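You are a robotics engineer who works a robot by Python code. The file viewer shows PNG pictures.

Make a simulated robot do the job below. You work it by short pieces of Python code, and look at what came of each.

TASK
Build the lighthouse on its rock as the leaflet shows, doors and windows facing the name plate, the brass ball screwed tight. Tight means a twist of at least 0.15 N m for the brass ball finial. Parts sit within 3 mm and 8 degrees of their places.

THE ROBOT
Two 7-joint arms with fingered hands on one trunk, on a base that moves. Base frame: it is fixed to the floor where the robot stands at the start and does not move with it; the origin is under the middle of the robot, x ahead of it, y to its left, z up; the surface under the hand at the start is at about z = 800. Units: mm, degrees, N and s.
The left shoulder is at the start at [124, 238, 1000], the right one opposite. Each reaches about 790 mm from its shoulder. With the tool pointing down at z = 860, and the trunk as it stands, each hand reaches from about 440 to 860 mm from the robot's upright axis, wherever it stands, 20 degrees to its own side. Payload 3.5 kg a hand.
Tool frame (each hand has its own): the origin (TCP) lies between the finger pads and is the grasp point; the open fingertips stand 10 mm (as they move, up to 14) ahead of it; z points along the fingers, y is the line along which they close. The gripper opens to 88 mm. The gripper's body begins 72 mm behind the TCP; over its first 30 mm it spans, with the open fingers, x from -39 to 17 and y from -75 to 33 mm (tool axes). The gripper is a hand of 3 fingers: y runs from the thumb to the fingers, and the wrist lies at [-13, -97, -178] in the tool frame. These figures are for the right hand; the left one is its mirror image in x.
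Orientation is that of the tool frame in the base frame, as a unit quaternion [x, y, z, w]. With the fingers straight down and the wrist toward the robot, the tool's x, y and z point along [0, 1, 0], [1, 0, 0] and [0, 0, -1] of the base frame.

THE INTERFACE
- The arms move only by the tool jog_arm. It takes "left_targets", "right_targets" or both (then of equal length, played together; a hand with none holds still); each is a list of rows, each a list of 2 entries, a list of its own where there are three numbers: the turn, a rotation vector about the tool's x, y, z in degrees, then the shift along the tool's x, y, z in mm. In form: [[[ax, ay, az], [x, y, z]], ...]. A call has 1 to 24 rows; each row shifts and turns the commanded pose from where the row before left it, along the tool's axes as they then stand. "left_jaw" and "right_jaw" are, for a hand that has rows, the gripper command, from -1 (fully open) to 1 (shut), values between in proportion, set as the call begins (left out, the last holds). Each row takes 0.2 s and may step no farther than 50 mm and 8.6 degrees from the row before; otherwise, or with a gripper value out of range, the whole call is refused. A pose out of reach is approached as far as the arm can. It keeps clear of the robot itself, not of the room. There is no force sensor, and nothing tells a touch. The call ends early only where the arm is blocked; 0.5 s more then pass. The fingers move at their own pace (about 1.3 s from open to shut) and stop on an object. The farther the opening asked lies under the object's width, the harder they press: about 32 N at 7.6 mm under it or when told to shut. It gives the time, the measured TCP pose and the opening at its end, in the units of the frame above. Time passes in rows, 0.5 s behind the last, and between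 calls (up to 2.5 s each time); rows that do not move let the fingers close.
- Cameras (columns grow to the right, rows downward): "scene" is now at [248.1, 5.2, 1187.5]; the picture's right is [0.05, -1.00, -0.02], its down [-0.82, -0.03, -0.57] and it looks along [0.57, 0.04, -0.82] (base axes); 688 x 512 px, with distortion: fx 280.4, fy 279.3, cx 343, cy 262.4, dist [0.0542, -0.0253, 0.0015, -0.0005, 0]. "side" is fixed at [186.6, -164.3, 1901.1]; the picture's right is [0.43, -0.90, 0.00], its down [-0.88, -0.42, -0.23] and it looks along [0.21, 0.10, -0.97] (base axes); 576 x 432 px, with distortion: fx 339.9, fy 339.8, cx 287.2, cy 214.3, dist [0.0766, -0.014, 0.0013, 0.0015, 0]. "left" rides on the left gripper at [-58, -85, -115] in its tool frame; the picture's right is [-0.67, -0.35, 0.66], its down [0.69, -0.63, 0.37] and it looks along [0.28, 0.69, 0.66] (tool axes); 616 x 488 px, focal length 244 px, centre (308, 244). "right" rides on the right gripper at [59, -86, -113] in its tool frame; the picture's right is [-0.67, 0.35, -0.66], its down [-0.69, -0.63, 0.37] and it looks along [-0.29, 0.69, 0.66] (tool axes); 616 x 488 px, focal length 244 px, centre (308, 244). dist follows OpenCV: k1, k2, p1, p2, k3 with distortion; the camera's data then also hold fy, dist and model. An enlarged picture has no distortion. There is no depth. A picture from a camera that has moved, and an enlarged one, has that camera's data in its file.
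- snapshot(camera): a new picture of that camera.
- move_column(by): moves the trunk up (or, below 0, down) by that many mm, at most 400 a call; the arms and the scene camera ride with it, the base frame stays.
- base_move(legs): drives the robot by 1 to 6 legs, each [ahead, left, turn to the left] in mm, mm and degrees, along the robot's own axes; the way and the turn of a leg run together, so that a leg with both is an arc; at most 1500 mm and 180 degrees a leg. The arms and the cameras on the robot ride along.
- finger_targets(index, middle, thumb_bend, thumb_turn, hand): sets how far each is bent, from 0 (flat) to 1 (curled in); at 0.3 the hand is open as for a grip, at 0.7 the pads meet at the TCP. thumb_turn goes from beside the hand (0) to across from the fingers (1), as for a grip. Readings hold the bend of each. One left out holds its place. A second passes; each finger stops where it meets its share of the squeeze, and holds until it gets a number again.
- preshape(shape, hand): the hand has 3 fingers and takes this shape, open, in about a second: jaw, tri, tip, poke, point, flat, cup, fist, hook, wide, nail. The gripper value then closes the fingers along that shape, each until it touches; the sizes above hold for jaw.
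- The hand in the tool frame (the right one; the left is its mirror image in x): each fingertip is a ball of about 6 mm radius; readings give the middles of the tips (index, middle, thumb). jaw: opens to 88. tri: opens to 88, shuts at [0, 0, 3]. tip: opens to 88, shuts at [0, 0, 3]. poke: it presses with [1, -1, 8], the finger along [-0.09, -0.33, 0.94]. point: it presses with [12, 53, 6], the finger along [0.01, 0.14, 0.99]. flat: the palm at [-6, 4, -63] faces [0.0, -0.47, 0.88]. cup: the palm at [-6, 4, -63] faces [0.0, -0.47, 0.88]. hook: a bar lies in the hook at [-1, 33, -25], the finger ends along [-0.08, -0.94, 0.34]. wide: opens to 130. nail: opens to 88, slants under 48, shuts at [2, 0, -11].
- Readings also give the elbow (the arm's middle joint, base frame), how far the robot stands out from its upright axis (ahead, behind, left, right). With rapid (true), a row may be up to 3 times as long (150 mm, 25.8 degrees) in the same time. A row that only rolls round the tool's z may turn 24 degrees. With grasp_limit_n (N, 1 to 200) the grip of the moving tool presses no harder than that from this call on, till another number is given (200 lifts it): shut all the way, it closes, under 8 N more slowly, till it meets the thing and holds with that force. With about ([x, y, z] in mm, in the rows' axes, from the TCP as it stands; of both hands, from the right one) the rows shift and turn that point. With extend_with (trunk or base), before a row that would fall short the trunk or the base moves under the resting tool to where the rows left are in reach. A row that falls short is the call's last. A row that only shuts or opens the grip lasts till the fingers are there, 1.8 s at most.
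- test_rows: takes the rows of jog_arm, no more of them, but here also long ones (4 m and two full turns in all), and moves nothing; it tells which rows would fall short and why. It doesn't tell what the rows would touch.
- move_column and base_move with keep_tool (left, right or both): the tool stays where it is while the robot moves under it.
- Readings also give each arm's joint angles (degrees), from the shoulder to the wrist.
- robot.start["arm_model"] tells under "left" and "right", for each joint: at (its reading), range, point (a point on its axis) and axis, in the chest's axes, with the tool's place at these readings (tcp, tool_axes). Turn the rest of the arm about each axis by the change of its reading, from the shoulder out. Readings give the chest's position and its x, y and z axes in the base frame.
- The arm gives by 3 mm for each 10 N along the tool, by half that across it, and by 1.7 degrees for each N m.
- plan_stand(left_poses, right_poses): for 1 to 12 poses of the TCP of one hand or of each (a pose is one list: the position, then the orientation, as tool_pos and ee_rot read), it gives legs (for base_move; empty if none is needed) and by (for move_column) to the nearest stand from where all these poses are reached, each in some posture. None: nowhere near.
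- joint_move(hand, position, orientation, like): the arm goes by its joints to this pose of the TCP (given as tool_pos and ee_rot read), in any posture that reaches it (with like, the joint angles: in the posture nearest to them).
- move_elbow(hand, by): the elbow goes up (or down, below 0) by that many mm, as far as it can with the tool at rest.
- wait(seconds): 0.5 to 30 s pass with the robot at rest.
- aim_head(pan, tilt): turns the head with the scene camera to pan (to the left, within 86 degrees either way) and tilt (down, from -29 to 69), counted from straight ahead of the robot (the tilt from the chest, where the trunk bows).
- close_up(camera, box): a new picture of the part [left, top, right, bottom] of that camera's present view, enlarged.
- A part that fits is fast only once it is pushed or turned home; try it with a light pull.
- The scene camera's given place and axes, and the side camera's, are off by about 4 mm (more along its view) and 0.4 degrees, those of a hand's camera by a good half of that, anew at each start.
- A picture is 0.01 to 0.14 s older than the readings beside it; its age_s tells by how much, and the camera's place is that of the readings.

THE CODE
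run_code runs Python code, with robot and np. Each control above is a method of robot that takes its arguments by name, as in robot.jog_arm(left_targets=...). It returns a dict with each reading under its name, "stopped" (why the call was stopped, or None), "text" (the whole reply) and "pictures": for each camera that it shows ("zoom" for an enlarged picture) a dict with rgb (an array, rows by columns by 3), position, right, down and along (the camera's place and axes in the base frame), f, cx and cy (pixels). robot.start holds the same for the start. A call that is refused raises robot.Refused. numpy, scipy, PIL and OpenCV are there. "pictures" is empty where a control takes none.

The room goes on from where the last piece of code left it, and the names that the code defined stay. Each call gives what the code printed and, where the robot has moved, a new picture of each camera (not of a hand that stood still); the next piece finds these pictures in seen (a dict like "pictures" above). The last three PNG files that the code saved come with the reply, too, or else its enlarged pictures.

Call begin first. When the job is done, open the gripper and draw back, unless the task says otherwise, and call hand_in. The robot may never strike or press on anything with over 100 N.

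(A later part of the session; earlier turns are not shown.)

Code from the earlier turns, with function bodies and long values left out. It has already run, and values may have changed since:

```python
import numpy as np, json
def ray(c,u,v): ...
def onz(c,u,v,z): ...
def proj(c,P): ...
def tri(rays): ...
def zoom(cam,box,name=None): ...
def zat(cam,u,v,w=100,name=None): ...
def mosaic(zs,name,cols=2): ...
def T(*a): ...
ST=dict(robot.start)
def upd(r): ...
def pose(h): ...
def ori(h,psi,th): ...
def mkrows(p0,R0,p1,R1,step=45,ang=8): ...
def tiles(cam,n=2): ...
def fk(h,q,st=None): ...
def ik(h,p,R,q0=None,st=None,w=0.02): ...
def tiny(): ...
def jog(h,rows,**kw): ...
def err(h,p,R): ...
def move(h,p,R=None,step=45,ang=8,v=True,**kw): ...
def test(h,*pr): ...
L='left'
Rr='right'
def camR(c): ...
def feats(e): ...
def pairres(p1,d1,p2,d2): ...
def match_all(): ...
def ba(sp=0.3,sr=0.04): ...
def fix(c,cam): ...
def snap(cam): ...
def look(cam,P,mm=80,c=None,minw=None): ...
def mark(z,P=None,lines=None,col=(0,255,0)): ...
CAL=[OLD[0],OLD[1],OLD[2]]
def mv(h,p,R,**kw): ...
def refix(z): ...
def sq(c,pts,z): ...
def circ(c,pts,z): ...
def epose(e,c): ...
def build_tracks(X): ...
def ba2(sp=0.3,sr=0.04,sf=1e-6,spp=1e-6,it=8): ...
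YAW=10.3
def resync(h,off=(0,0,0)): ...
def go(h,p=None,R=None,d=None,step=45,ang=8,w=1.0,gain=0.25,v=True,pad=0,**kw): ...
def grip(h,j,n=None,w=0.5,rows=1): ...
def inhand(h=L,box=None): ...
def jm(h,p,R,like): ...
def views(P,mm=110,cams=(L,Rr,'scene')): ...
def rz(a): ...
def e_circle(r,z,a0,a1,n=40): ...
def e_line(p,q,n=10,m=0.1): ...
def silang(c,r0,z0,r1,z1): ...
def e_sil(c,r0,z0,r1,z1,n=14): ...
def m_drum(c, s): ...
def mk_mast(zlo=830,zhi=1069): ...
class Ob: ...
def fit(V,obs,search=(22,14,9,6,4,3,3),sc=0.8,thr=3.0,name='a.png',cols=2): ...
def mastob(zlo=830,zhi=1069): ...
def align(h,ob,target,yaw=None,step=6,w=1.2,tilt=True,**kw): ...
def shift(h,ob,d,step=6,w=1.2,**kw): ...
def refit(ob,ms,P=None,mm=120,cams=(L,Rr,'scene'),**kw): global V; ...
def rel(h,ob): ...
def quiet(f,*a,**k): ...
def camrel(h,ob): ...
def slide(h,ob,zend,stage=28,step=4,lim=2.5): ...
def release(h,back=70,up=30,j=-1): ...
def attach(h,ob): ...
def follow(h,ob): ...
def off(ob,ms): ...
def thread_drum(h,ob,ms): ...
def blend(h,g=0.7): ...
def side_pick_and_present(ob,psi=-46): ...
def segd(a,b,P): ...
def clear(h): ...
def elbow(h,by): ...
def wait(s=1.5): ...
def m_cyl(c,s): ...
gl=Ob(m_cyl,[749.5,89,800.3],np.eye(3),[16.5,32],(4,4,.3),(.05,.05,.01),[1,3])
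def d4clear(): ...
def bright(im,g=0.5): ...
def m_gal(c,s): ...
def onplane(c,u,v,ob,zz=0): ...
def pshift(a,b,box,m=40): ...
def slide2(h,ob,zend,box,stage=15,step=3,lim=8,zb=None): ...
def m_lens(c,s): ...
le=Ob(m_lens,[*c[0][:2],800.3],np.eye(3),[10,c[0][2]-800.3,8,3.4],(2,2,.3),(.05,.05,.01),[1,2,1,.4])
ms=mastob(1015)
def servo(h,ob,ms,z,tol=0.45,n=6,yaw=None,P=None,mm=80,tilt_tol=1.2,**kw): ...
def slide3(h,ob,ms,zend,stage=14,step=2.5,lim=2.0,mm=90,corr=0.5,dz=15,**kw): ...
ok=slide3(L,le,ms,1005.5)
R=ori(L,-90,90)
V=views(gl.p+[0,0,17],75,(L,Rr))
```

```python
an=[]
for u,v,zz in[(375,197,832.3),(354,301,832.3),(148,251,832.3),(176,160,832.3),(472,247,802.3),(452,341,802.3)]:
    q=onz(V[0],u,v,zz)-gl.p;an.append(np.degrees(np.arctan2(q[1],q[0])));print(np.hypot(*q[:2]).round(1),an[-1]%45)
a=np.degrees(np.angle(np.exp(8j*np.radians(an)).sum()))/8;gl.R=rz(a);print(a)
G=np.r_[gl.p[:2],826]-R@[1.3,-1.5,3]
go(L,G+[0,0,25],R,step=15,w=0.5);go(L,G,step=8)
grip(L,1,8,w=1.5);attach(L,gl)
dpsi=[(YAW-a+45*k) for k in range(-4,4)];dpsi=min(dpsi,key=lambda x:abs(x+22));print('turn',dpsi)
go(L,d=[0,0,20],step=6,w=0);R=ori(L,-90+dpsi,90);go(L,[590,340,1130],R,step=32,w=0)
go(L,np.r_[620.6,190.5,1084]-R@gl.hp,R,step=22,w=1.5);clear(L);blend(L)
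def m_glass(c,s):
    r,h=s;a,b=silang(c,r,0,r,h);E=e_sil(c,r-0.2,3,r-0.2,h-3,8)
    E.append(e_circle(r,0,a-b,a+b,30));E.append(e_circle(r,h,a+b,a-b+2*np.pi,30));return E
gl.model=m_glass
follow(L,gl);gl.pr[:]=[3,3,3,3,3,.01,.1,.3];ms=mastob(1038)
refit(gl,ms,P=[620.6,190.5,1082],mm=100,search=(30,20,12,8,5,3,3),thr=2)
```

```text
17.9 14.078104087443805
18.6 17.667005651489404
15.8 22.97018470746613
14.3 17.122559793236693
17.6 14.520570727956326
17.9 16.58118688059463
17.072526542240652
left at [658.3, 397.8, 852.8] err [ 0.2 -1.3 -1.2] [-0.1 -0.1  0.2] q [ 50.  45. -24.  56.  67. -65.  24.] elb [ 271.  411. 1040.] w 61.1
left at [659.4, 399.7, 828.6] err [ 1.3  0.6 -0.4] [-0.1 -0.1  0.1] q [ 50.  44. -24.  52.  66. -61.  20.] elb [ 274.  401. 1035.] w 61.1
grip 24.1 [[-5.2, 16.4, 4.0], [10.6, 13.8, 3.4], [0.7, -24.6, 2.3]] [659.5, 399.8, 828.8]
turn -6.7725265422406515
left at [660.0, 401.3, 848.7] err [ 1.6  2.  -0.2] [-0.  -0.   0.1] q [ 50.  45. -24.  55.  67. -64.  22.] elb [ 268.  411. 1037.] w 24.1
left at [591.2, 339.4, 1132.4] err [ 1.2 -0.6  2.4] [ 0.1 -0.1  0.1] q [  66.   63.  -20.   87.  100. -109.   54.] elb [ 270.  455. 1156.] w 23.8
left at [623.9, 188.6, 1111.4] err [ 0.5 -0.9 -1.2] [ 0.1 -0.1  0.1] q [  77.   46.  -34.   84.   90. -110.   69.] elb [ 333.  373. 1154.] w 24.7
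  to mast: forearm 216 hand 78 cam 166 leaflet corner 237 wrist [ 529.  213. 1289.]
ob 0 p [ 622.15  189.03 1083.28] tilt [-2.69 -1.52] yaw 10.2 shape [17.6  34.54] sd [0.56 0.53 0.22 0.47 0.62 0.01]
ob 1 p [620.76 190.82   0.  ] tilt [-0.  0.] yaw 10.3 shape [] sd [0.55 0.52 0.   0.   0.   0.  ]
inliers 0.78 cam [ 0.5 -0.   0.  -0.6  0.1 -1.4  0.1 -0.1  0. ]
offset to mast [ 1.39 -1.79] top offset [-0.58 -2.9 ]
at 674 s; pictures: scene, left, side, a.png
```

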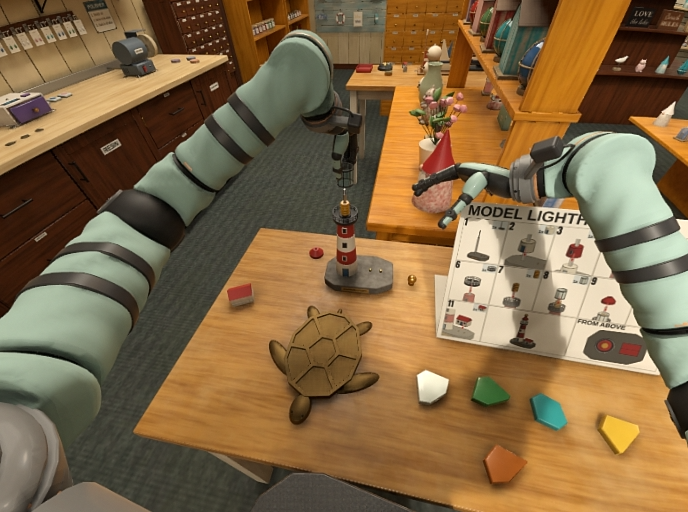

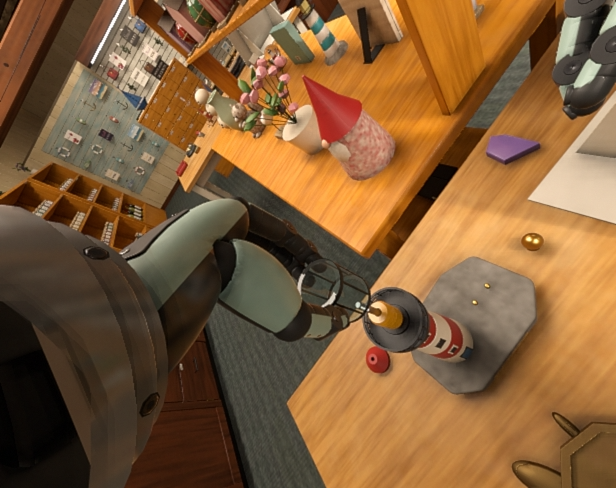

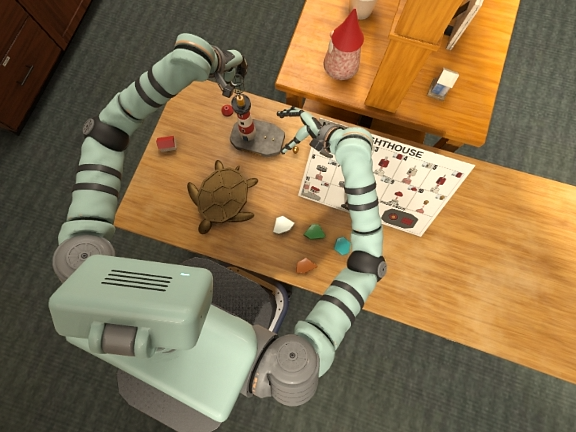

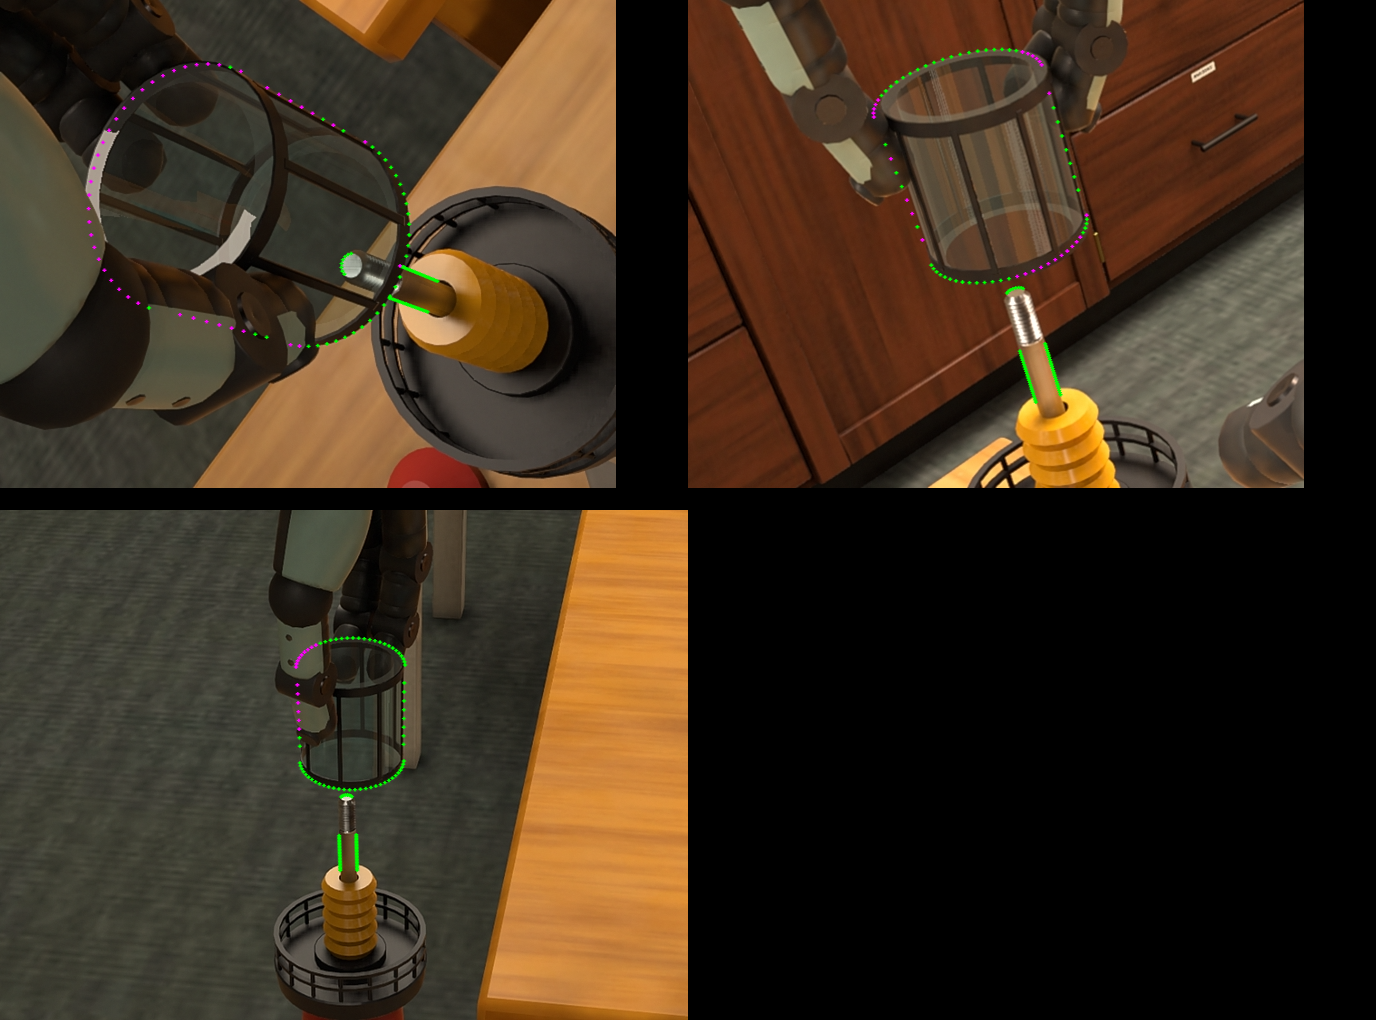

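```python
def m_glass(c,s):
    r,h=s;a,b=silang(c,r,0,r,h);E=e_sil(c,r-0.2,3,r-0.2,h-3,8)
    E.append(e_circle(r,0,a-b,a+b,30));E.append(e_circle(r,h,a+b,a-b+2*np.pi,30));E.append(e_circle(r,h-2.2,a-b*.9,a+b*.9,24));return E
gl.model=m_glass;gl.pr[6:]=[.05,.1]
ok=servo(L,gl,ms,1042,tol=1.0,tilt_tol=1.5,n=3,mm=95,P=[620.6,190.5,1045])
assert off(gl,ms)[0]<1.8
ok=servo(L,gl,ms,1009,tol=0.5,tilt_tol=1.5,n=4,mm=95,P=[620.6,190.5,1030])
```

```text
servo [-0.38 -0.57] z 1041.8 tilt [4.15 3.61]
servo [ 0.96 -0.29] z 1042.0 tilt [-0.21 -0.29]
servo [ 0.67 -0.09] z 1040.6 tilt [0.92 0.05]
servo [-2.48  0.5 ] z 1008.8 tilt [1.46 0.19]
servo [-1.21 -1.02] z 1009.9 tilt [-0.86  0.82]
servo [0.28 1.53] z 1009.9 tilt [ 0.94 -1.64]
servo [-0.38 -1.06] z 1010.8 tilt [-0.42  0.31]
at 688 s; pictures: scene, left, side, a.png
```

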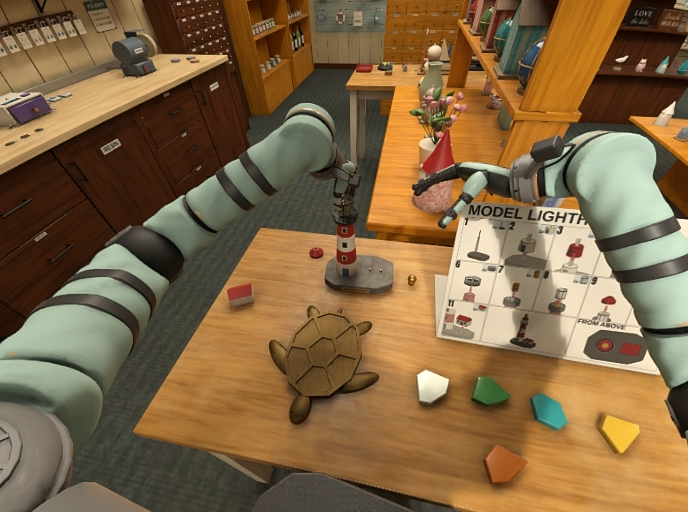

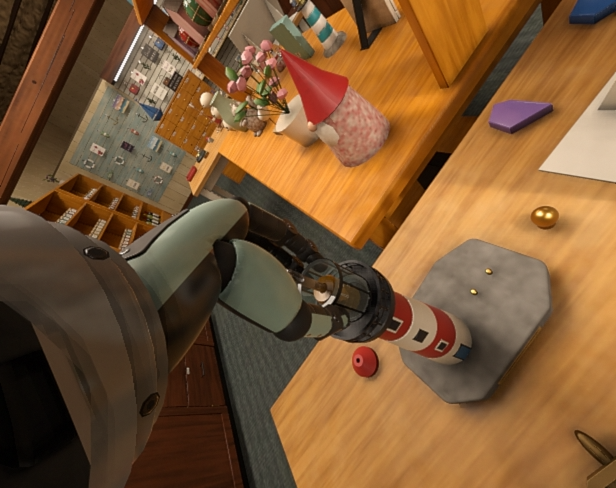

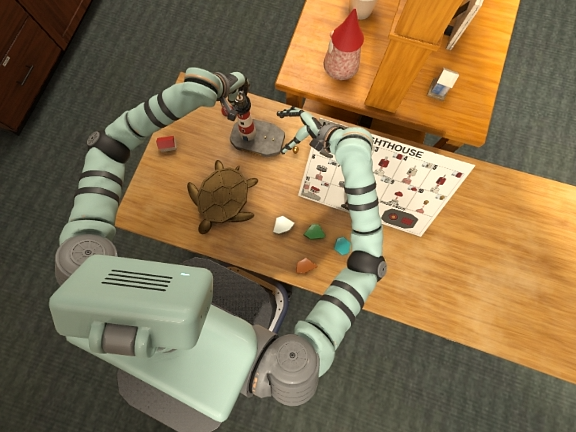

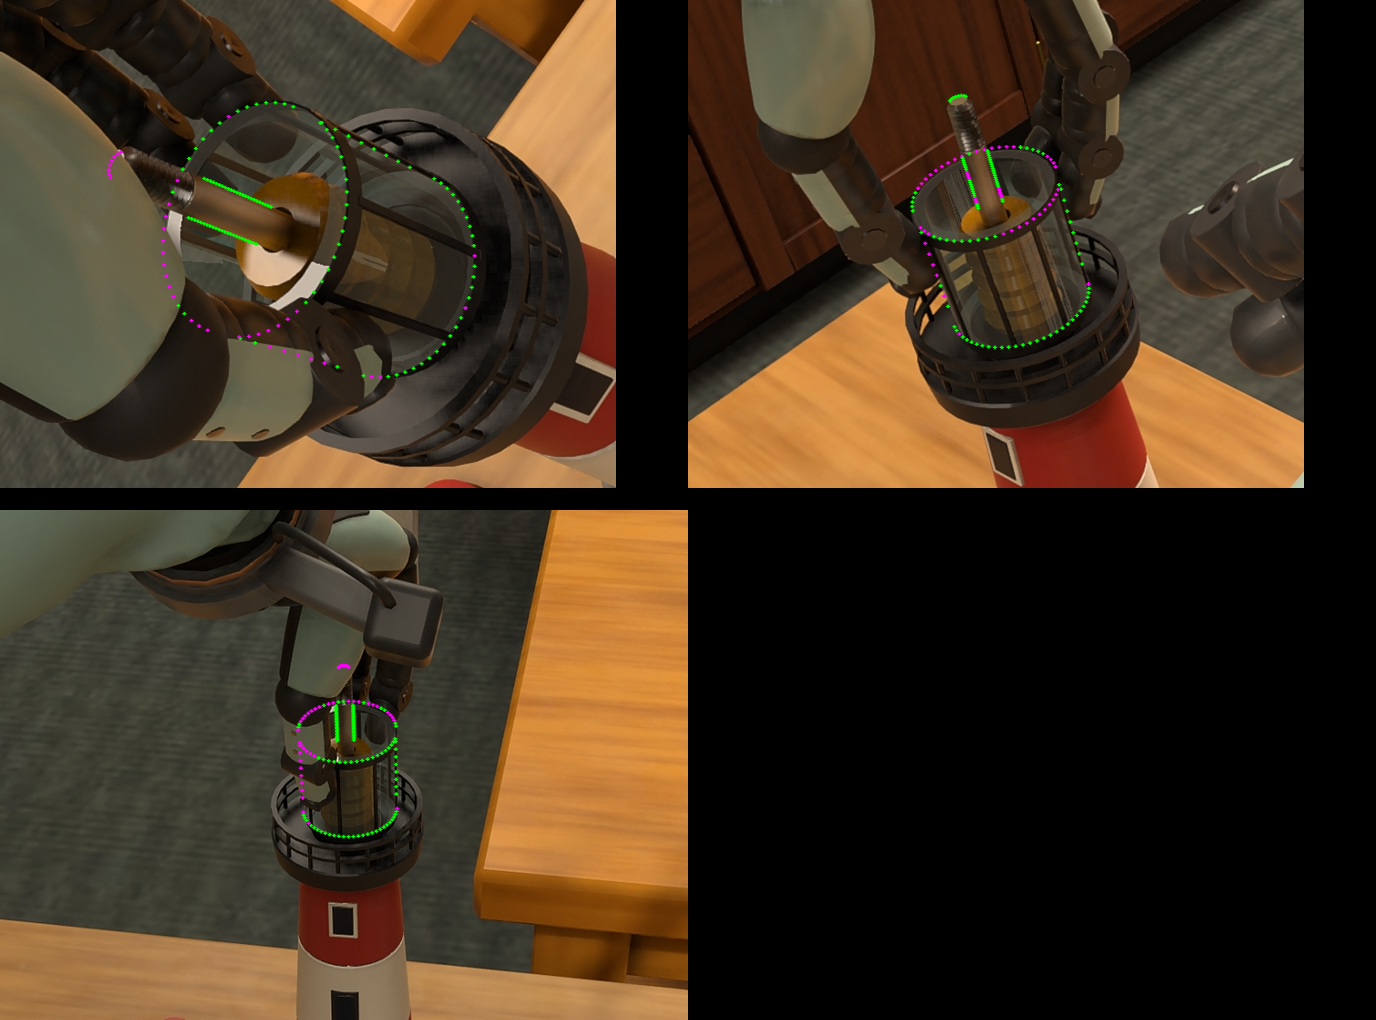

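```python
shift(L,gl,[0.3,0.6,0],step=2,w=0.5)
h0=inhand();print(ST['left_tool_pos'])
shift(L,gl,[0,0,-7.5],step=1.2,w=0.8)
h1=inhand()
V=views([620.6,190.5,1022],80,(Rr,'scene'));mosaic([h0,h1,bright(V[0]['rgb'],.7),bright(V[1]['rgb'],.7)],'a.png')
```

```text
left at [622.2, 188.9, 1038.5] err [ 0.2 -1.4  0.8] [ 0.1  0.2 -0.1] q [  66.   46.  -34.   92.   76. -101.   68.] elb [ 317.  387. 1101.] w 23.6
[622.2, 188.9, 1038.5]
left at [622.2, 189.7, 1030.5] err [ 0.2 -0.6  0.3] [ 0.   0.5 -0.1] q [  66.   46.  -34.   92.   75. -100.   67.] elb [ 313.  386. 1099.] w 24.0
at 692 s; pictures: scene, left, side, a.png
```

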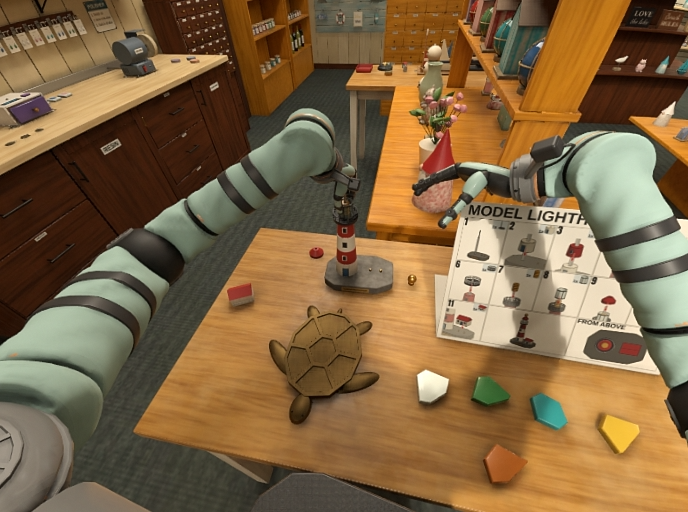

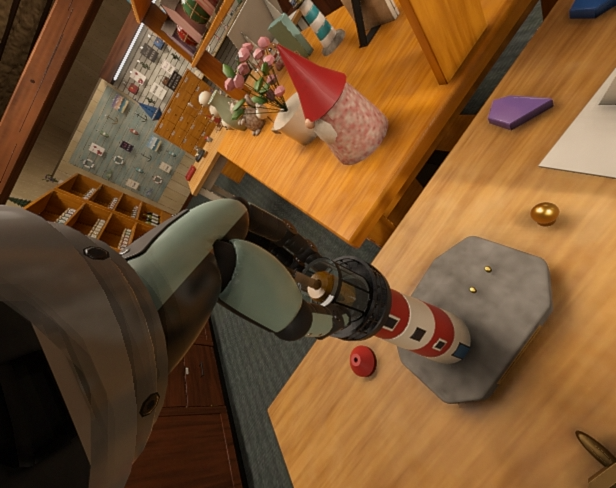

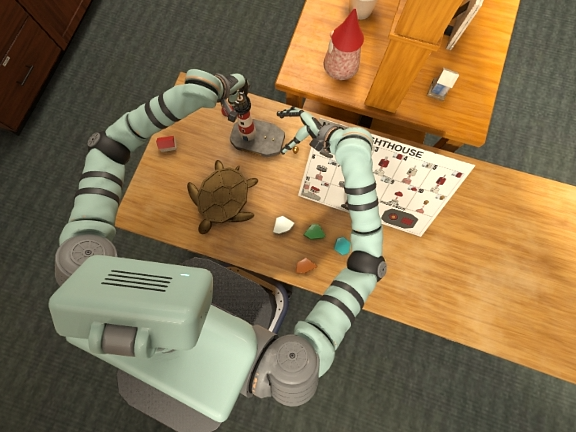

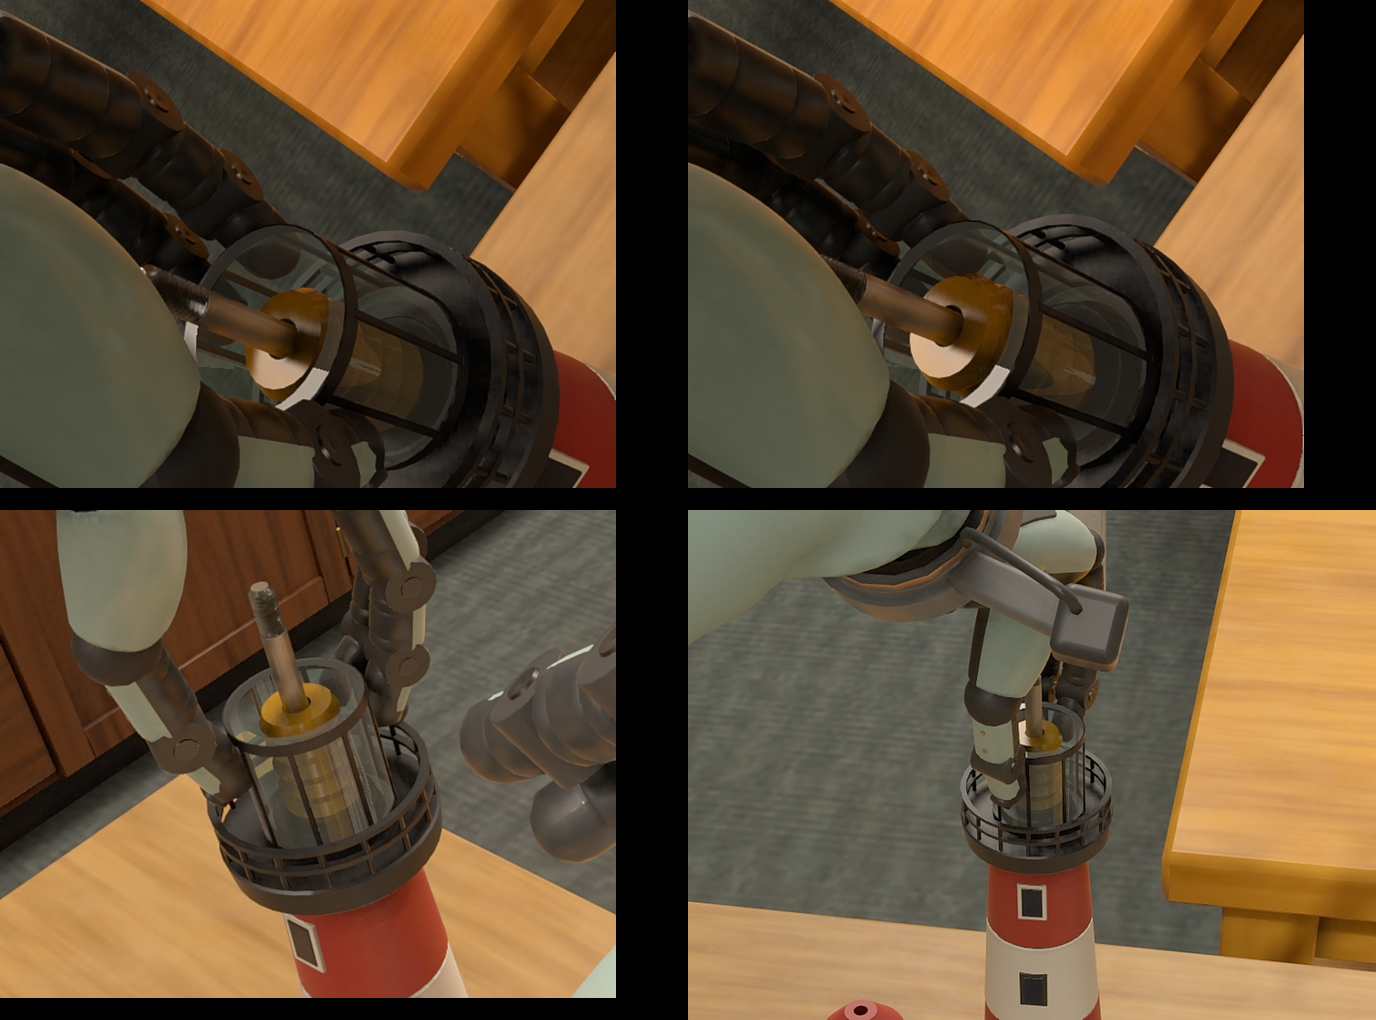

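```python
shift(L,gl,[0,0,-1.0],step=1,w=0.5)
grip(L,-0.25,w=0.8)
go(L,d=[0,0,75],step=12,w=0)
go(L,[600,340,1080],ori(L,-100,80),step=30,left_jaw=-0.5);blend(L)
gl.p[:]=[620.6,190.5,1001.8];gl.R=rz(YAW);gl.pr[:]=[1.5,1.5,2,1.5,1.5,.01,.05,.05]
refit(gl,ms,P=[620.6,190.5,1028],mm=90,search=(8,5,3,3),thr=2,name=None)
V2=V
R=ori(L,-110,90)
go(L,[672,305,960],R,step=30,w=0);clear(L);go(L,[672,305,870],R,step=25);clear(L);blend(L)
V=[look(L,[672,303,810],70)];mosaic([bright(v['rgb'],.75) for v in V2]+V,'a.png')
```

```text
left at [622.9, 190.7, 1031.3] err [0.9 0.4 2.1] [ 0.1  0.2 -0.1] q [  66.   46.  -34.   91.   75. -100.   67.] elb [ 313.  386. 1099.] w 24.3
grip 55.7 [[-4.7, 33.1, 4.6], [10.3, 33.4, 3.0], [0.0, -33.6, 2.4]] [622.9, 190.2, 1029.2]
left at [622.6, 190.5, 1105.4] err [0.6 0.2 1.2] [0.1 0.2 0. ] q [  74.   47.  -33.   89.   85. -108.   69.] elb [ 331.  379. 1146.] w 55.7
left at [601.4, 342.3, 1080.2] err [1.4 2.3 0.2] [0.1 0.1 0.1] q [ 58.  60. -16.  81. 101. -99.  43.] elb [ 262.  458. 1121.] w 65.4
ob 0 p [ 620.62  189.79 1002.17] tilt [1.76 1.37] yaw 10.3 shape [17.46 34.49] sd [0.51 0.48 0.18 0.25 0.24 0.01]
ob 1 p [622.01 191.74   0.  ] tilt [0. 0.] yaw 10.3 shape [] sd [0.51 0.48 0.   0.   0.   0.  ]
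inliers 0.63 cam [ 0.2 -0.4  0.3 -0.   0.3 -0.2 -0.1  0.4  0.4]
offset to mast [-1.38 -1.94] top offset [-0.09 -0.94]
left at [671.1, 304.1, 960.0] err [-0.9 -0.9  0. ] [-0.1  0.2 -0. ] q [ 60.  44. -23.  62.  82. -82.  16.] elb [ 303.  391. 1077.] w 65.2
  to mast: forearm 169 hand 125 cam 102 leaflet corner 359 wrist [ 585.  350. 1138.]
left at [672.0, 303.3, 869.3] err [ 0.  -1.7 -0.7] [-0.1  0.1  0. ] q [ 55.  39. -24.  56.  76. -70.   7.] elb [ 298.  376. 1045.] w 65.2
  to mast: forearm 163 hand 124 cam 100 leaflet corner 381 wrist [ 586.  349. 1047.]
at 703 s; pictures: scene, left, side, a.png
```

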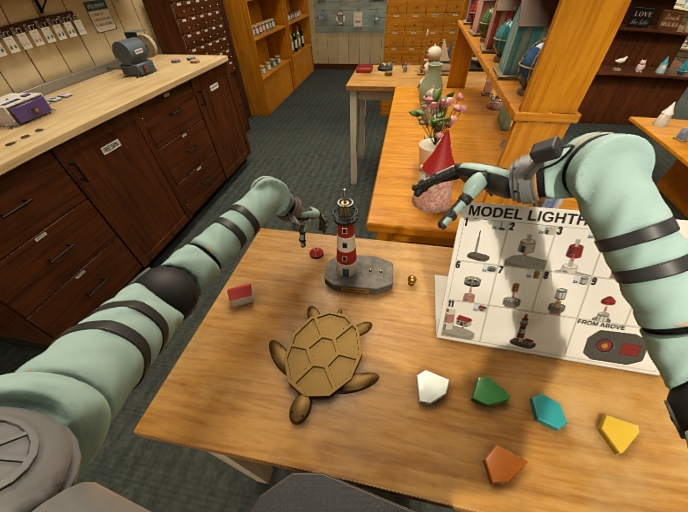

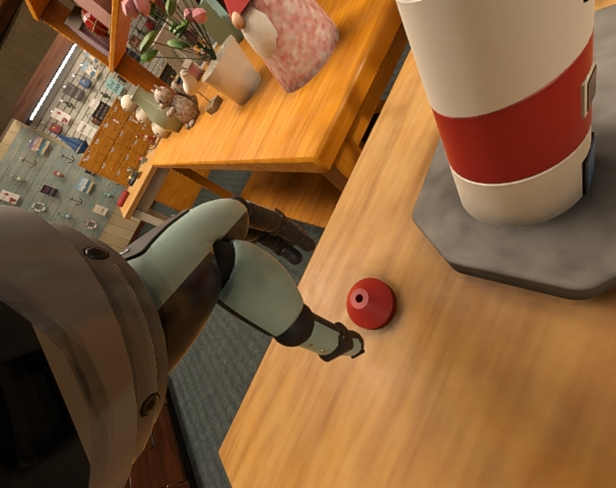

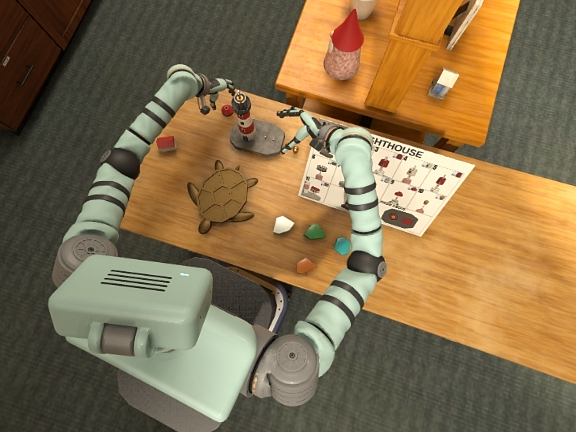

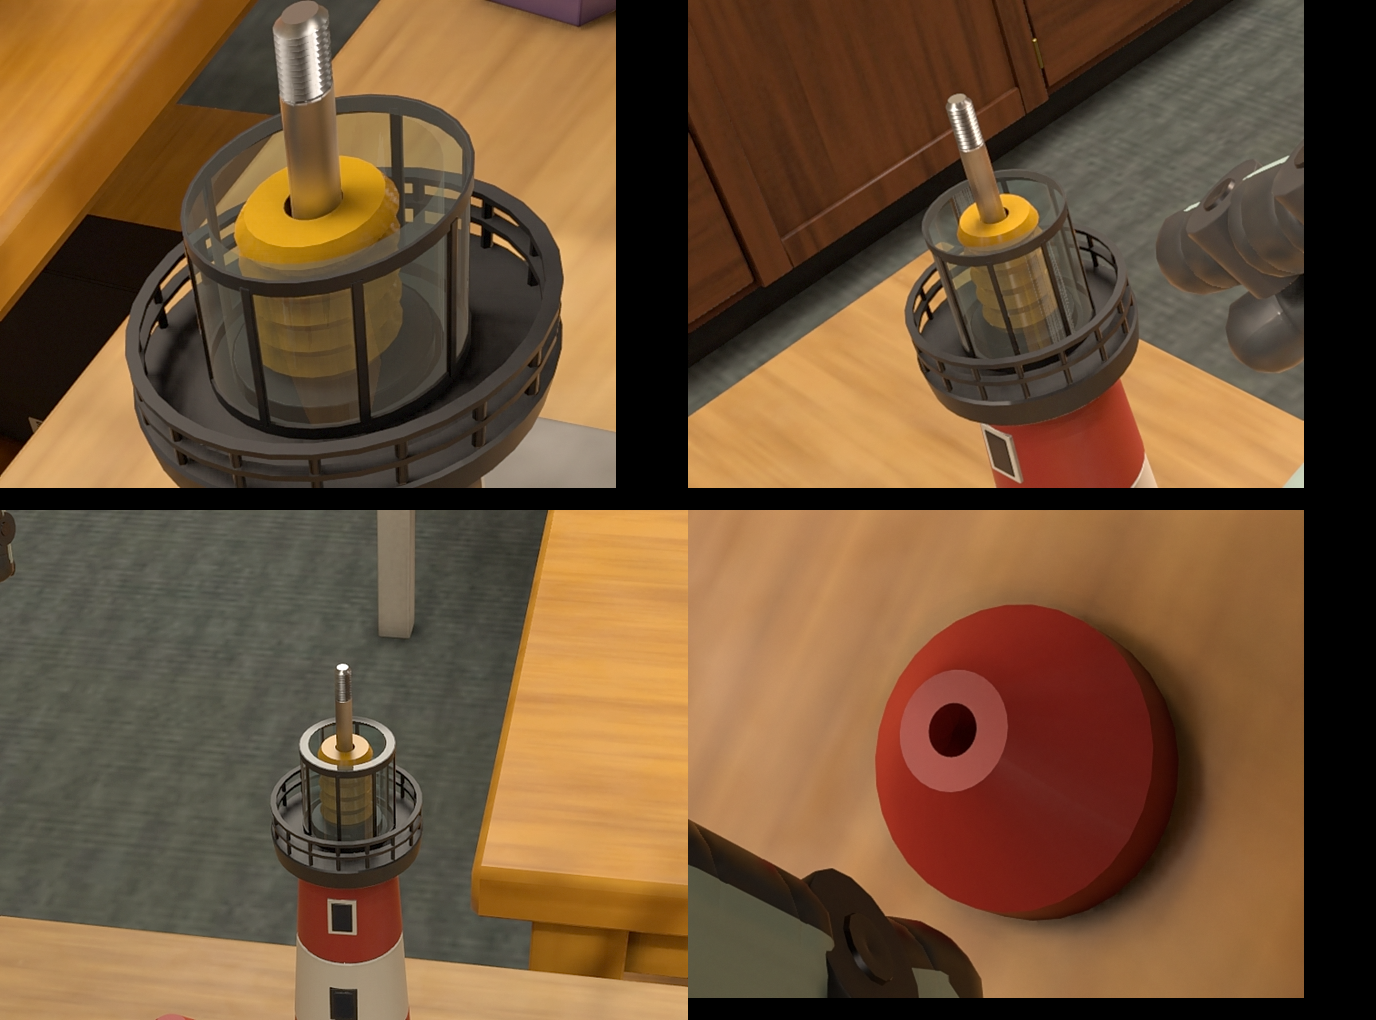

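```python
def m_roof(c,s):
    r,hr,rt,h,rh=s;a,b=silang(c,r,0,r,hr);E=[e_circle(r,0.2,a-b,a+b,30),e_circle(r,hr,a-b,a+b,30)]
    k=(rt-r)/(h-hr);cs=(r+k*(c[2]-hr))/np.hypot(c[0],c[1])
    if cs>-0.9:
        b2=np.arccos(np.clip(cs,-1,1));E+=e_sil(c,r,hr,rt,h,10);E.append(e_circle(r,hr,a+b,a+b2,8));E.append(e_circle(r,hr,a-b2,a-b,8))
    else:
        E.append(e_circle(r,hr,a+b,a-b+2*np.pi,36))
    E+=[e_circle(rt,h,0,2*np.pi,24),e_circle(rh,h,0,2*np.pi,16)];return E
V=[V[0],look('scene',[672,303,810],70)]
c=onz(V[0],952-688,730-510,822.5);print(c)
ro=Ob(m_roof,[*c[:2],800.3],np.eye(3),[21,6.5,7.5,22.2,3.4],(2,2,.2),(.05,.05,.01),[1,1.5,1,1.5,.4])
fit(V,[ro],search=(20,14,9,6,3,3),thr=2,sc=0.5)
```

```text
[672.66 302.17 822.5 ]
ob 0 p [672.71 302.18 800.26] tilt [-0. -0.] yaw -0.0 shape [20.79  8.05  7.95 22.04  3.46] sd [0.45 0.37 0.2  0.05 0.05 0.01]
inliers 0.99 cam [-0.2 -0.   0.2  0.2  0.   0.1]
at 703 s; pictures: a.png
```

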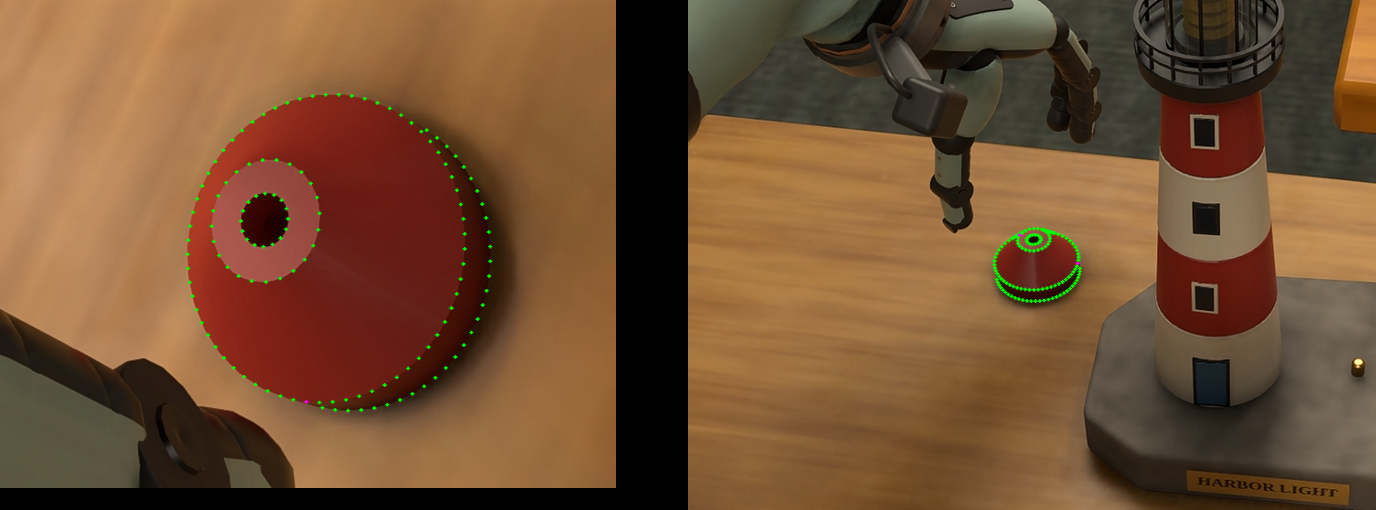

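```python
G=np.r_[ro.p[:2],807.0]-R@[1.3,-1.5,3.2]
go(L,G+[0,0,22],R,step=15,w=0.8,left_jaw=-0.3);blend(L);print(ST['left_fingertips'])
go(L,G,step=4)
h0=inhand();s0=look('scene',ro.p+[0,0,10],70)
grip(L,1,8,w=1.5);attach(L,ro);h1=inhand()
go(L,d=[0,0,12],step=3);h2=inhand();s1=look('scene',ro.p+[0,0,20],70);print(ST['left_fingertips'])
mosaic([h1,h2,s0,s1],'a.png')
```

```text
left at [672.0, 301.1, 833.2] err [-1.7  0.7  1. ] [-0.2  0.1  0. ] q [ 54.  36. -24.  50.  74. -64.   2.] elb [ 298.  361. 1030.] w 56.9
[[-5.8, 34.7, 2.9], [9.1, 34.0, 2.8], [-1.0, -34.3, 3.7]]
left at [674.6, 301.4, 809.2] err [ 0.9  1.  -1. ] [ 0.1 -0.   0. ] q [ 54.  34. -24.  45.  73. -60.  -3.] elb [ 300.  350. 1027.] w 56.8
grip 33.9 [[-4.9, 20.4, 3.1], [8.7, 21.4, 3.3], [-0.2, -25.9, 2.0]] [674.4, 301.4, 809.0]
left at [675.1, 299.6, 822.0] err [ 1.2 -1.1  0. ] [0.  0.1 0. ] q [ 55.  35. -24.  47.  73. -62.  -1.] elb [ 301.  356. 1032.] w 33.9
[[-4.9, 20.4, 3.1], [8.7, 21.4, 3.3], [-0.2, -25.9, 2.0]]
at 713 s; pictures: scene, left, side, a.png
```

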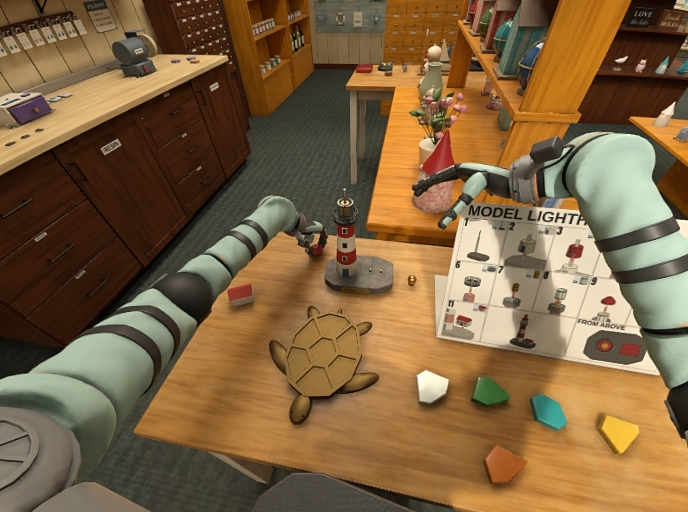

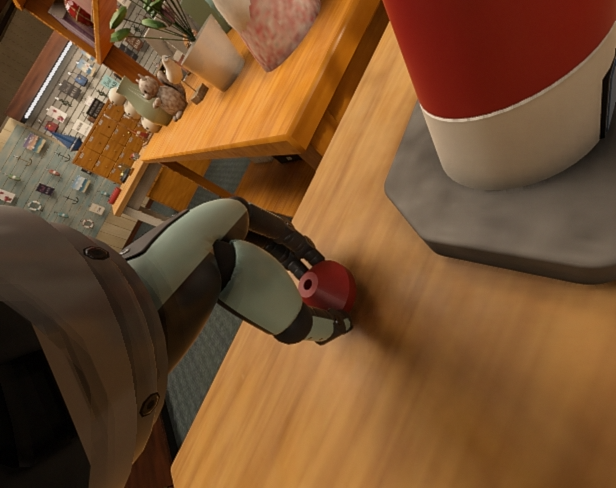

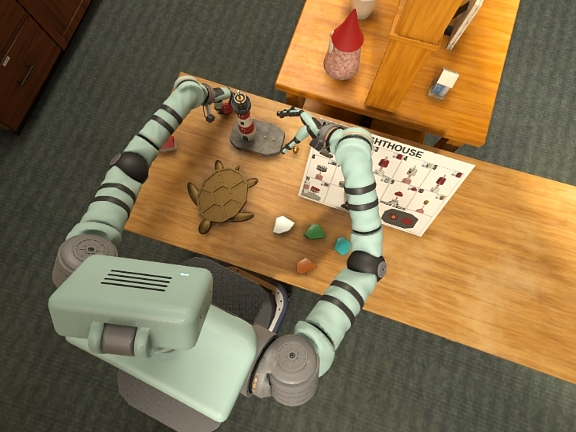

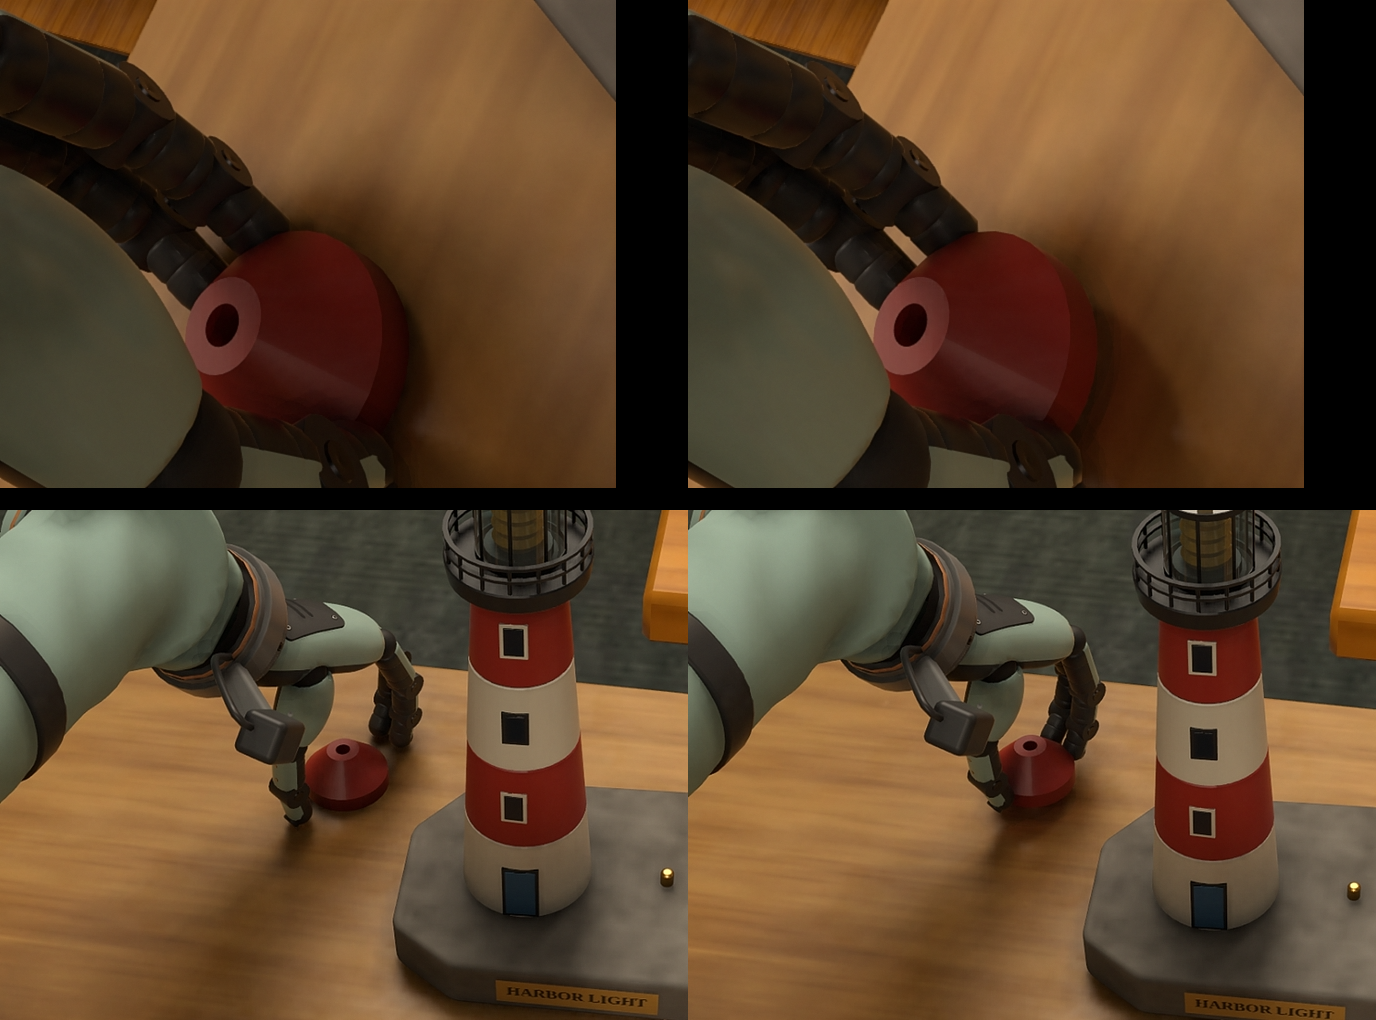

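```python
wait(2.5);h3=inhand();print(pshift(h2,h3,(190,270,270,380)))
assert np.abs(pshift(h2,h3,(190,270,270,380))[0]).max()<4
R=ori(L,-115,90)
go(L,[660,320,960],R,step=25,w=0);go(L,[640,300,1110],R,step=30,w=0)
go(L,np.r_[620.6,190.5,1086]-R@ro.hp,R,step=22,w=1.5);clear(L);blend(L)
follow(L,ro);ro.pr[:]=[3,3,3,4,4,.01,.05,.05,.05,.05,.05];ms=mastob(1038)
refit(ro,ms,P=[620.6,190.5,1075],mm=90,search=(30,20,12,8,5,3,3),thr=2)
```

```text
(array([0, 0]), 0.9992104172706604)
left at [660.4, 318.2, 962.1] err [ 0.4 -1.8  2.1] [ 0.1 -0.2 -0.2] q [ 59.  46. -20.  63.  86. -84.  10.] elb [ 296.  401. 1077.] w 33.2
left at [639.3, 299.4, 1111.0] err [-0.7 -0.6  1. ] [ 0.1 -0.2 -0.2] q [  72.   52.  -22.   70.  100. -103.   27.] elb [ 311.  409. 1151.] w 32.9
left at [623.1, 188.5, 1095.3] err [ 0.9 -1.1  0.6] [ 0.1 -0.2 -0.2] q [  73.   46.  -29.   82.   94. -102.   44.] elb [ 327.  380. 1137.] w 32.9
  to mast: forearm 202 hand 63 cam 154 leaflet corner 234 wrist [ 540.  241. 1273.]
ob 0 p [ 621.27  190.87 1084.51] tilt [0.64 0.64] yaw -5.2 shape [20.84  8.07  7.96 22.07  3.44] sd [0.53 0.5  0.23 0.23 0.2  0.01]
ob 1 p [620.04 189.75   0.  ] tilt [-0. -0.] yaw 10.3 shape [] sd [0.53 0.5  0.   0.   0.   0.  ]
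inliers 0.82 cam [ 0.6  0.1 -0.1 -0.6  0.7 -1.   0.2 -0.9 -0.2]
offset to mast [1.22 1.12] top offset [1.69 1.59]
at 722 s; pictures: scene, left, side, a.png
```

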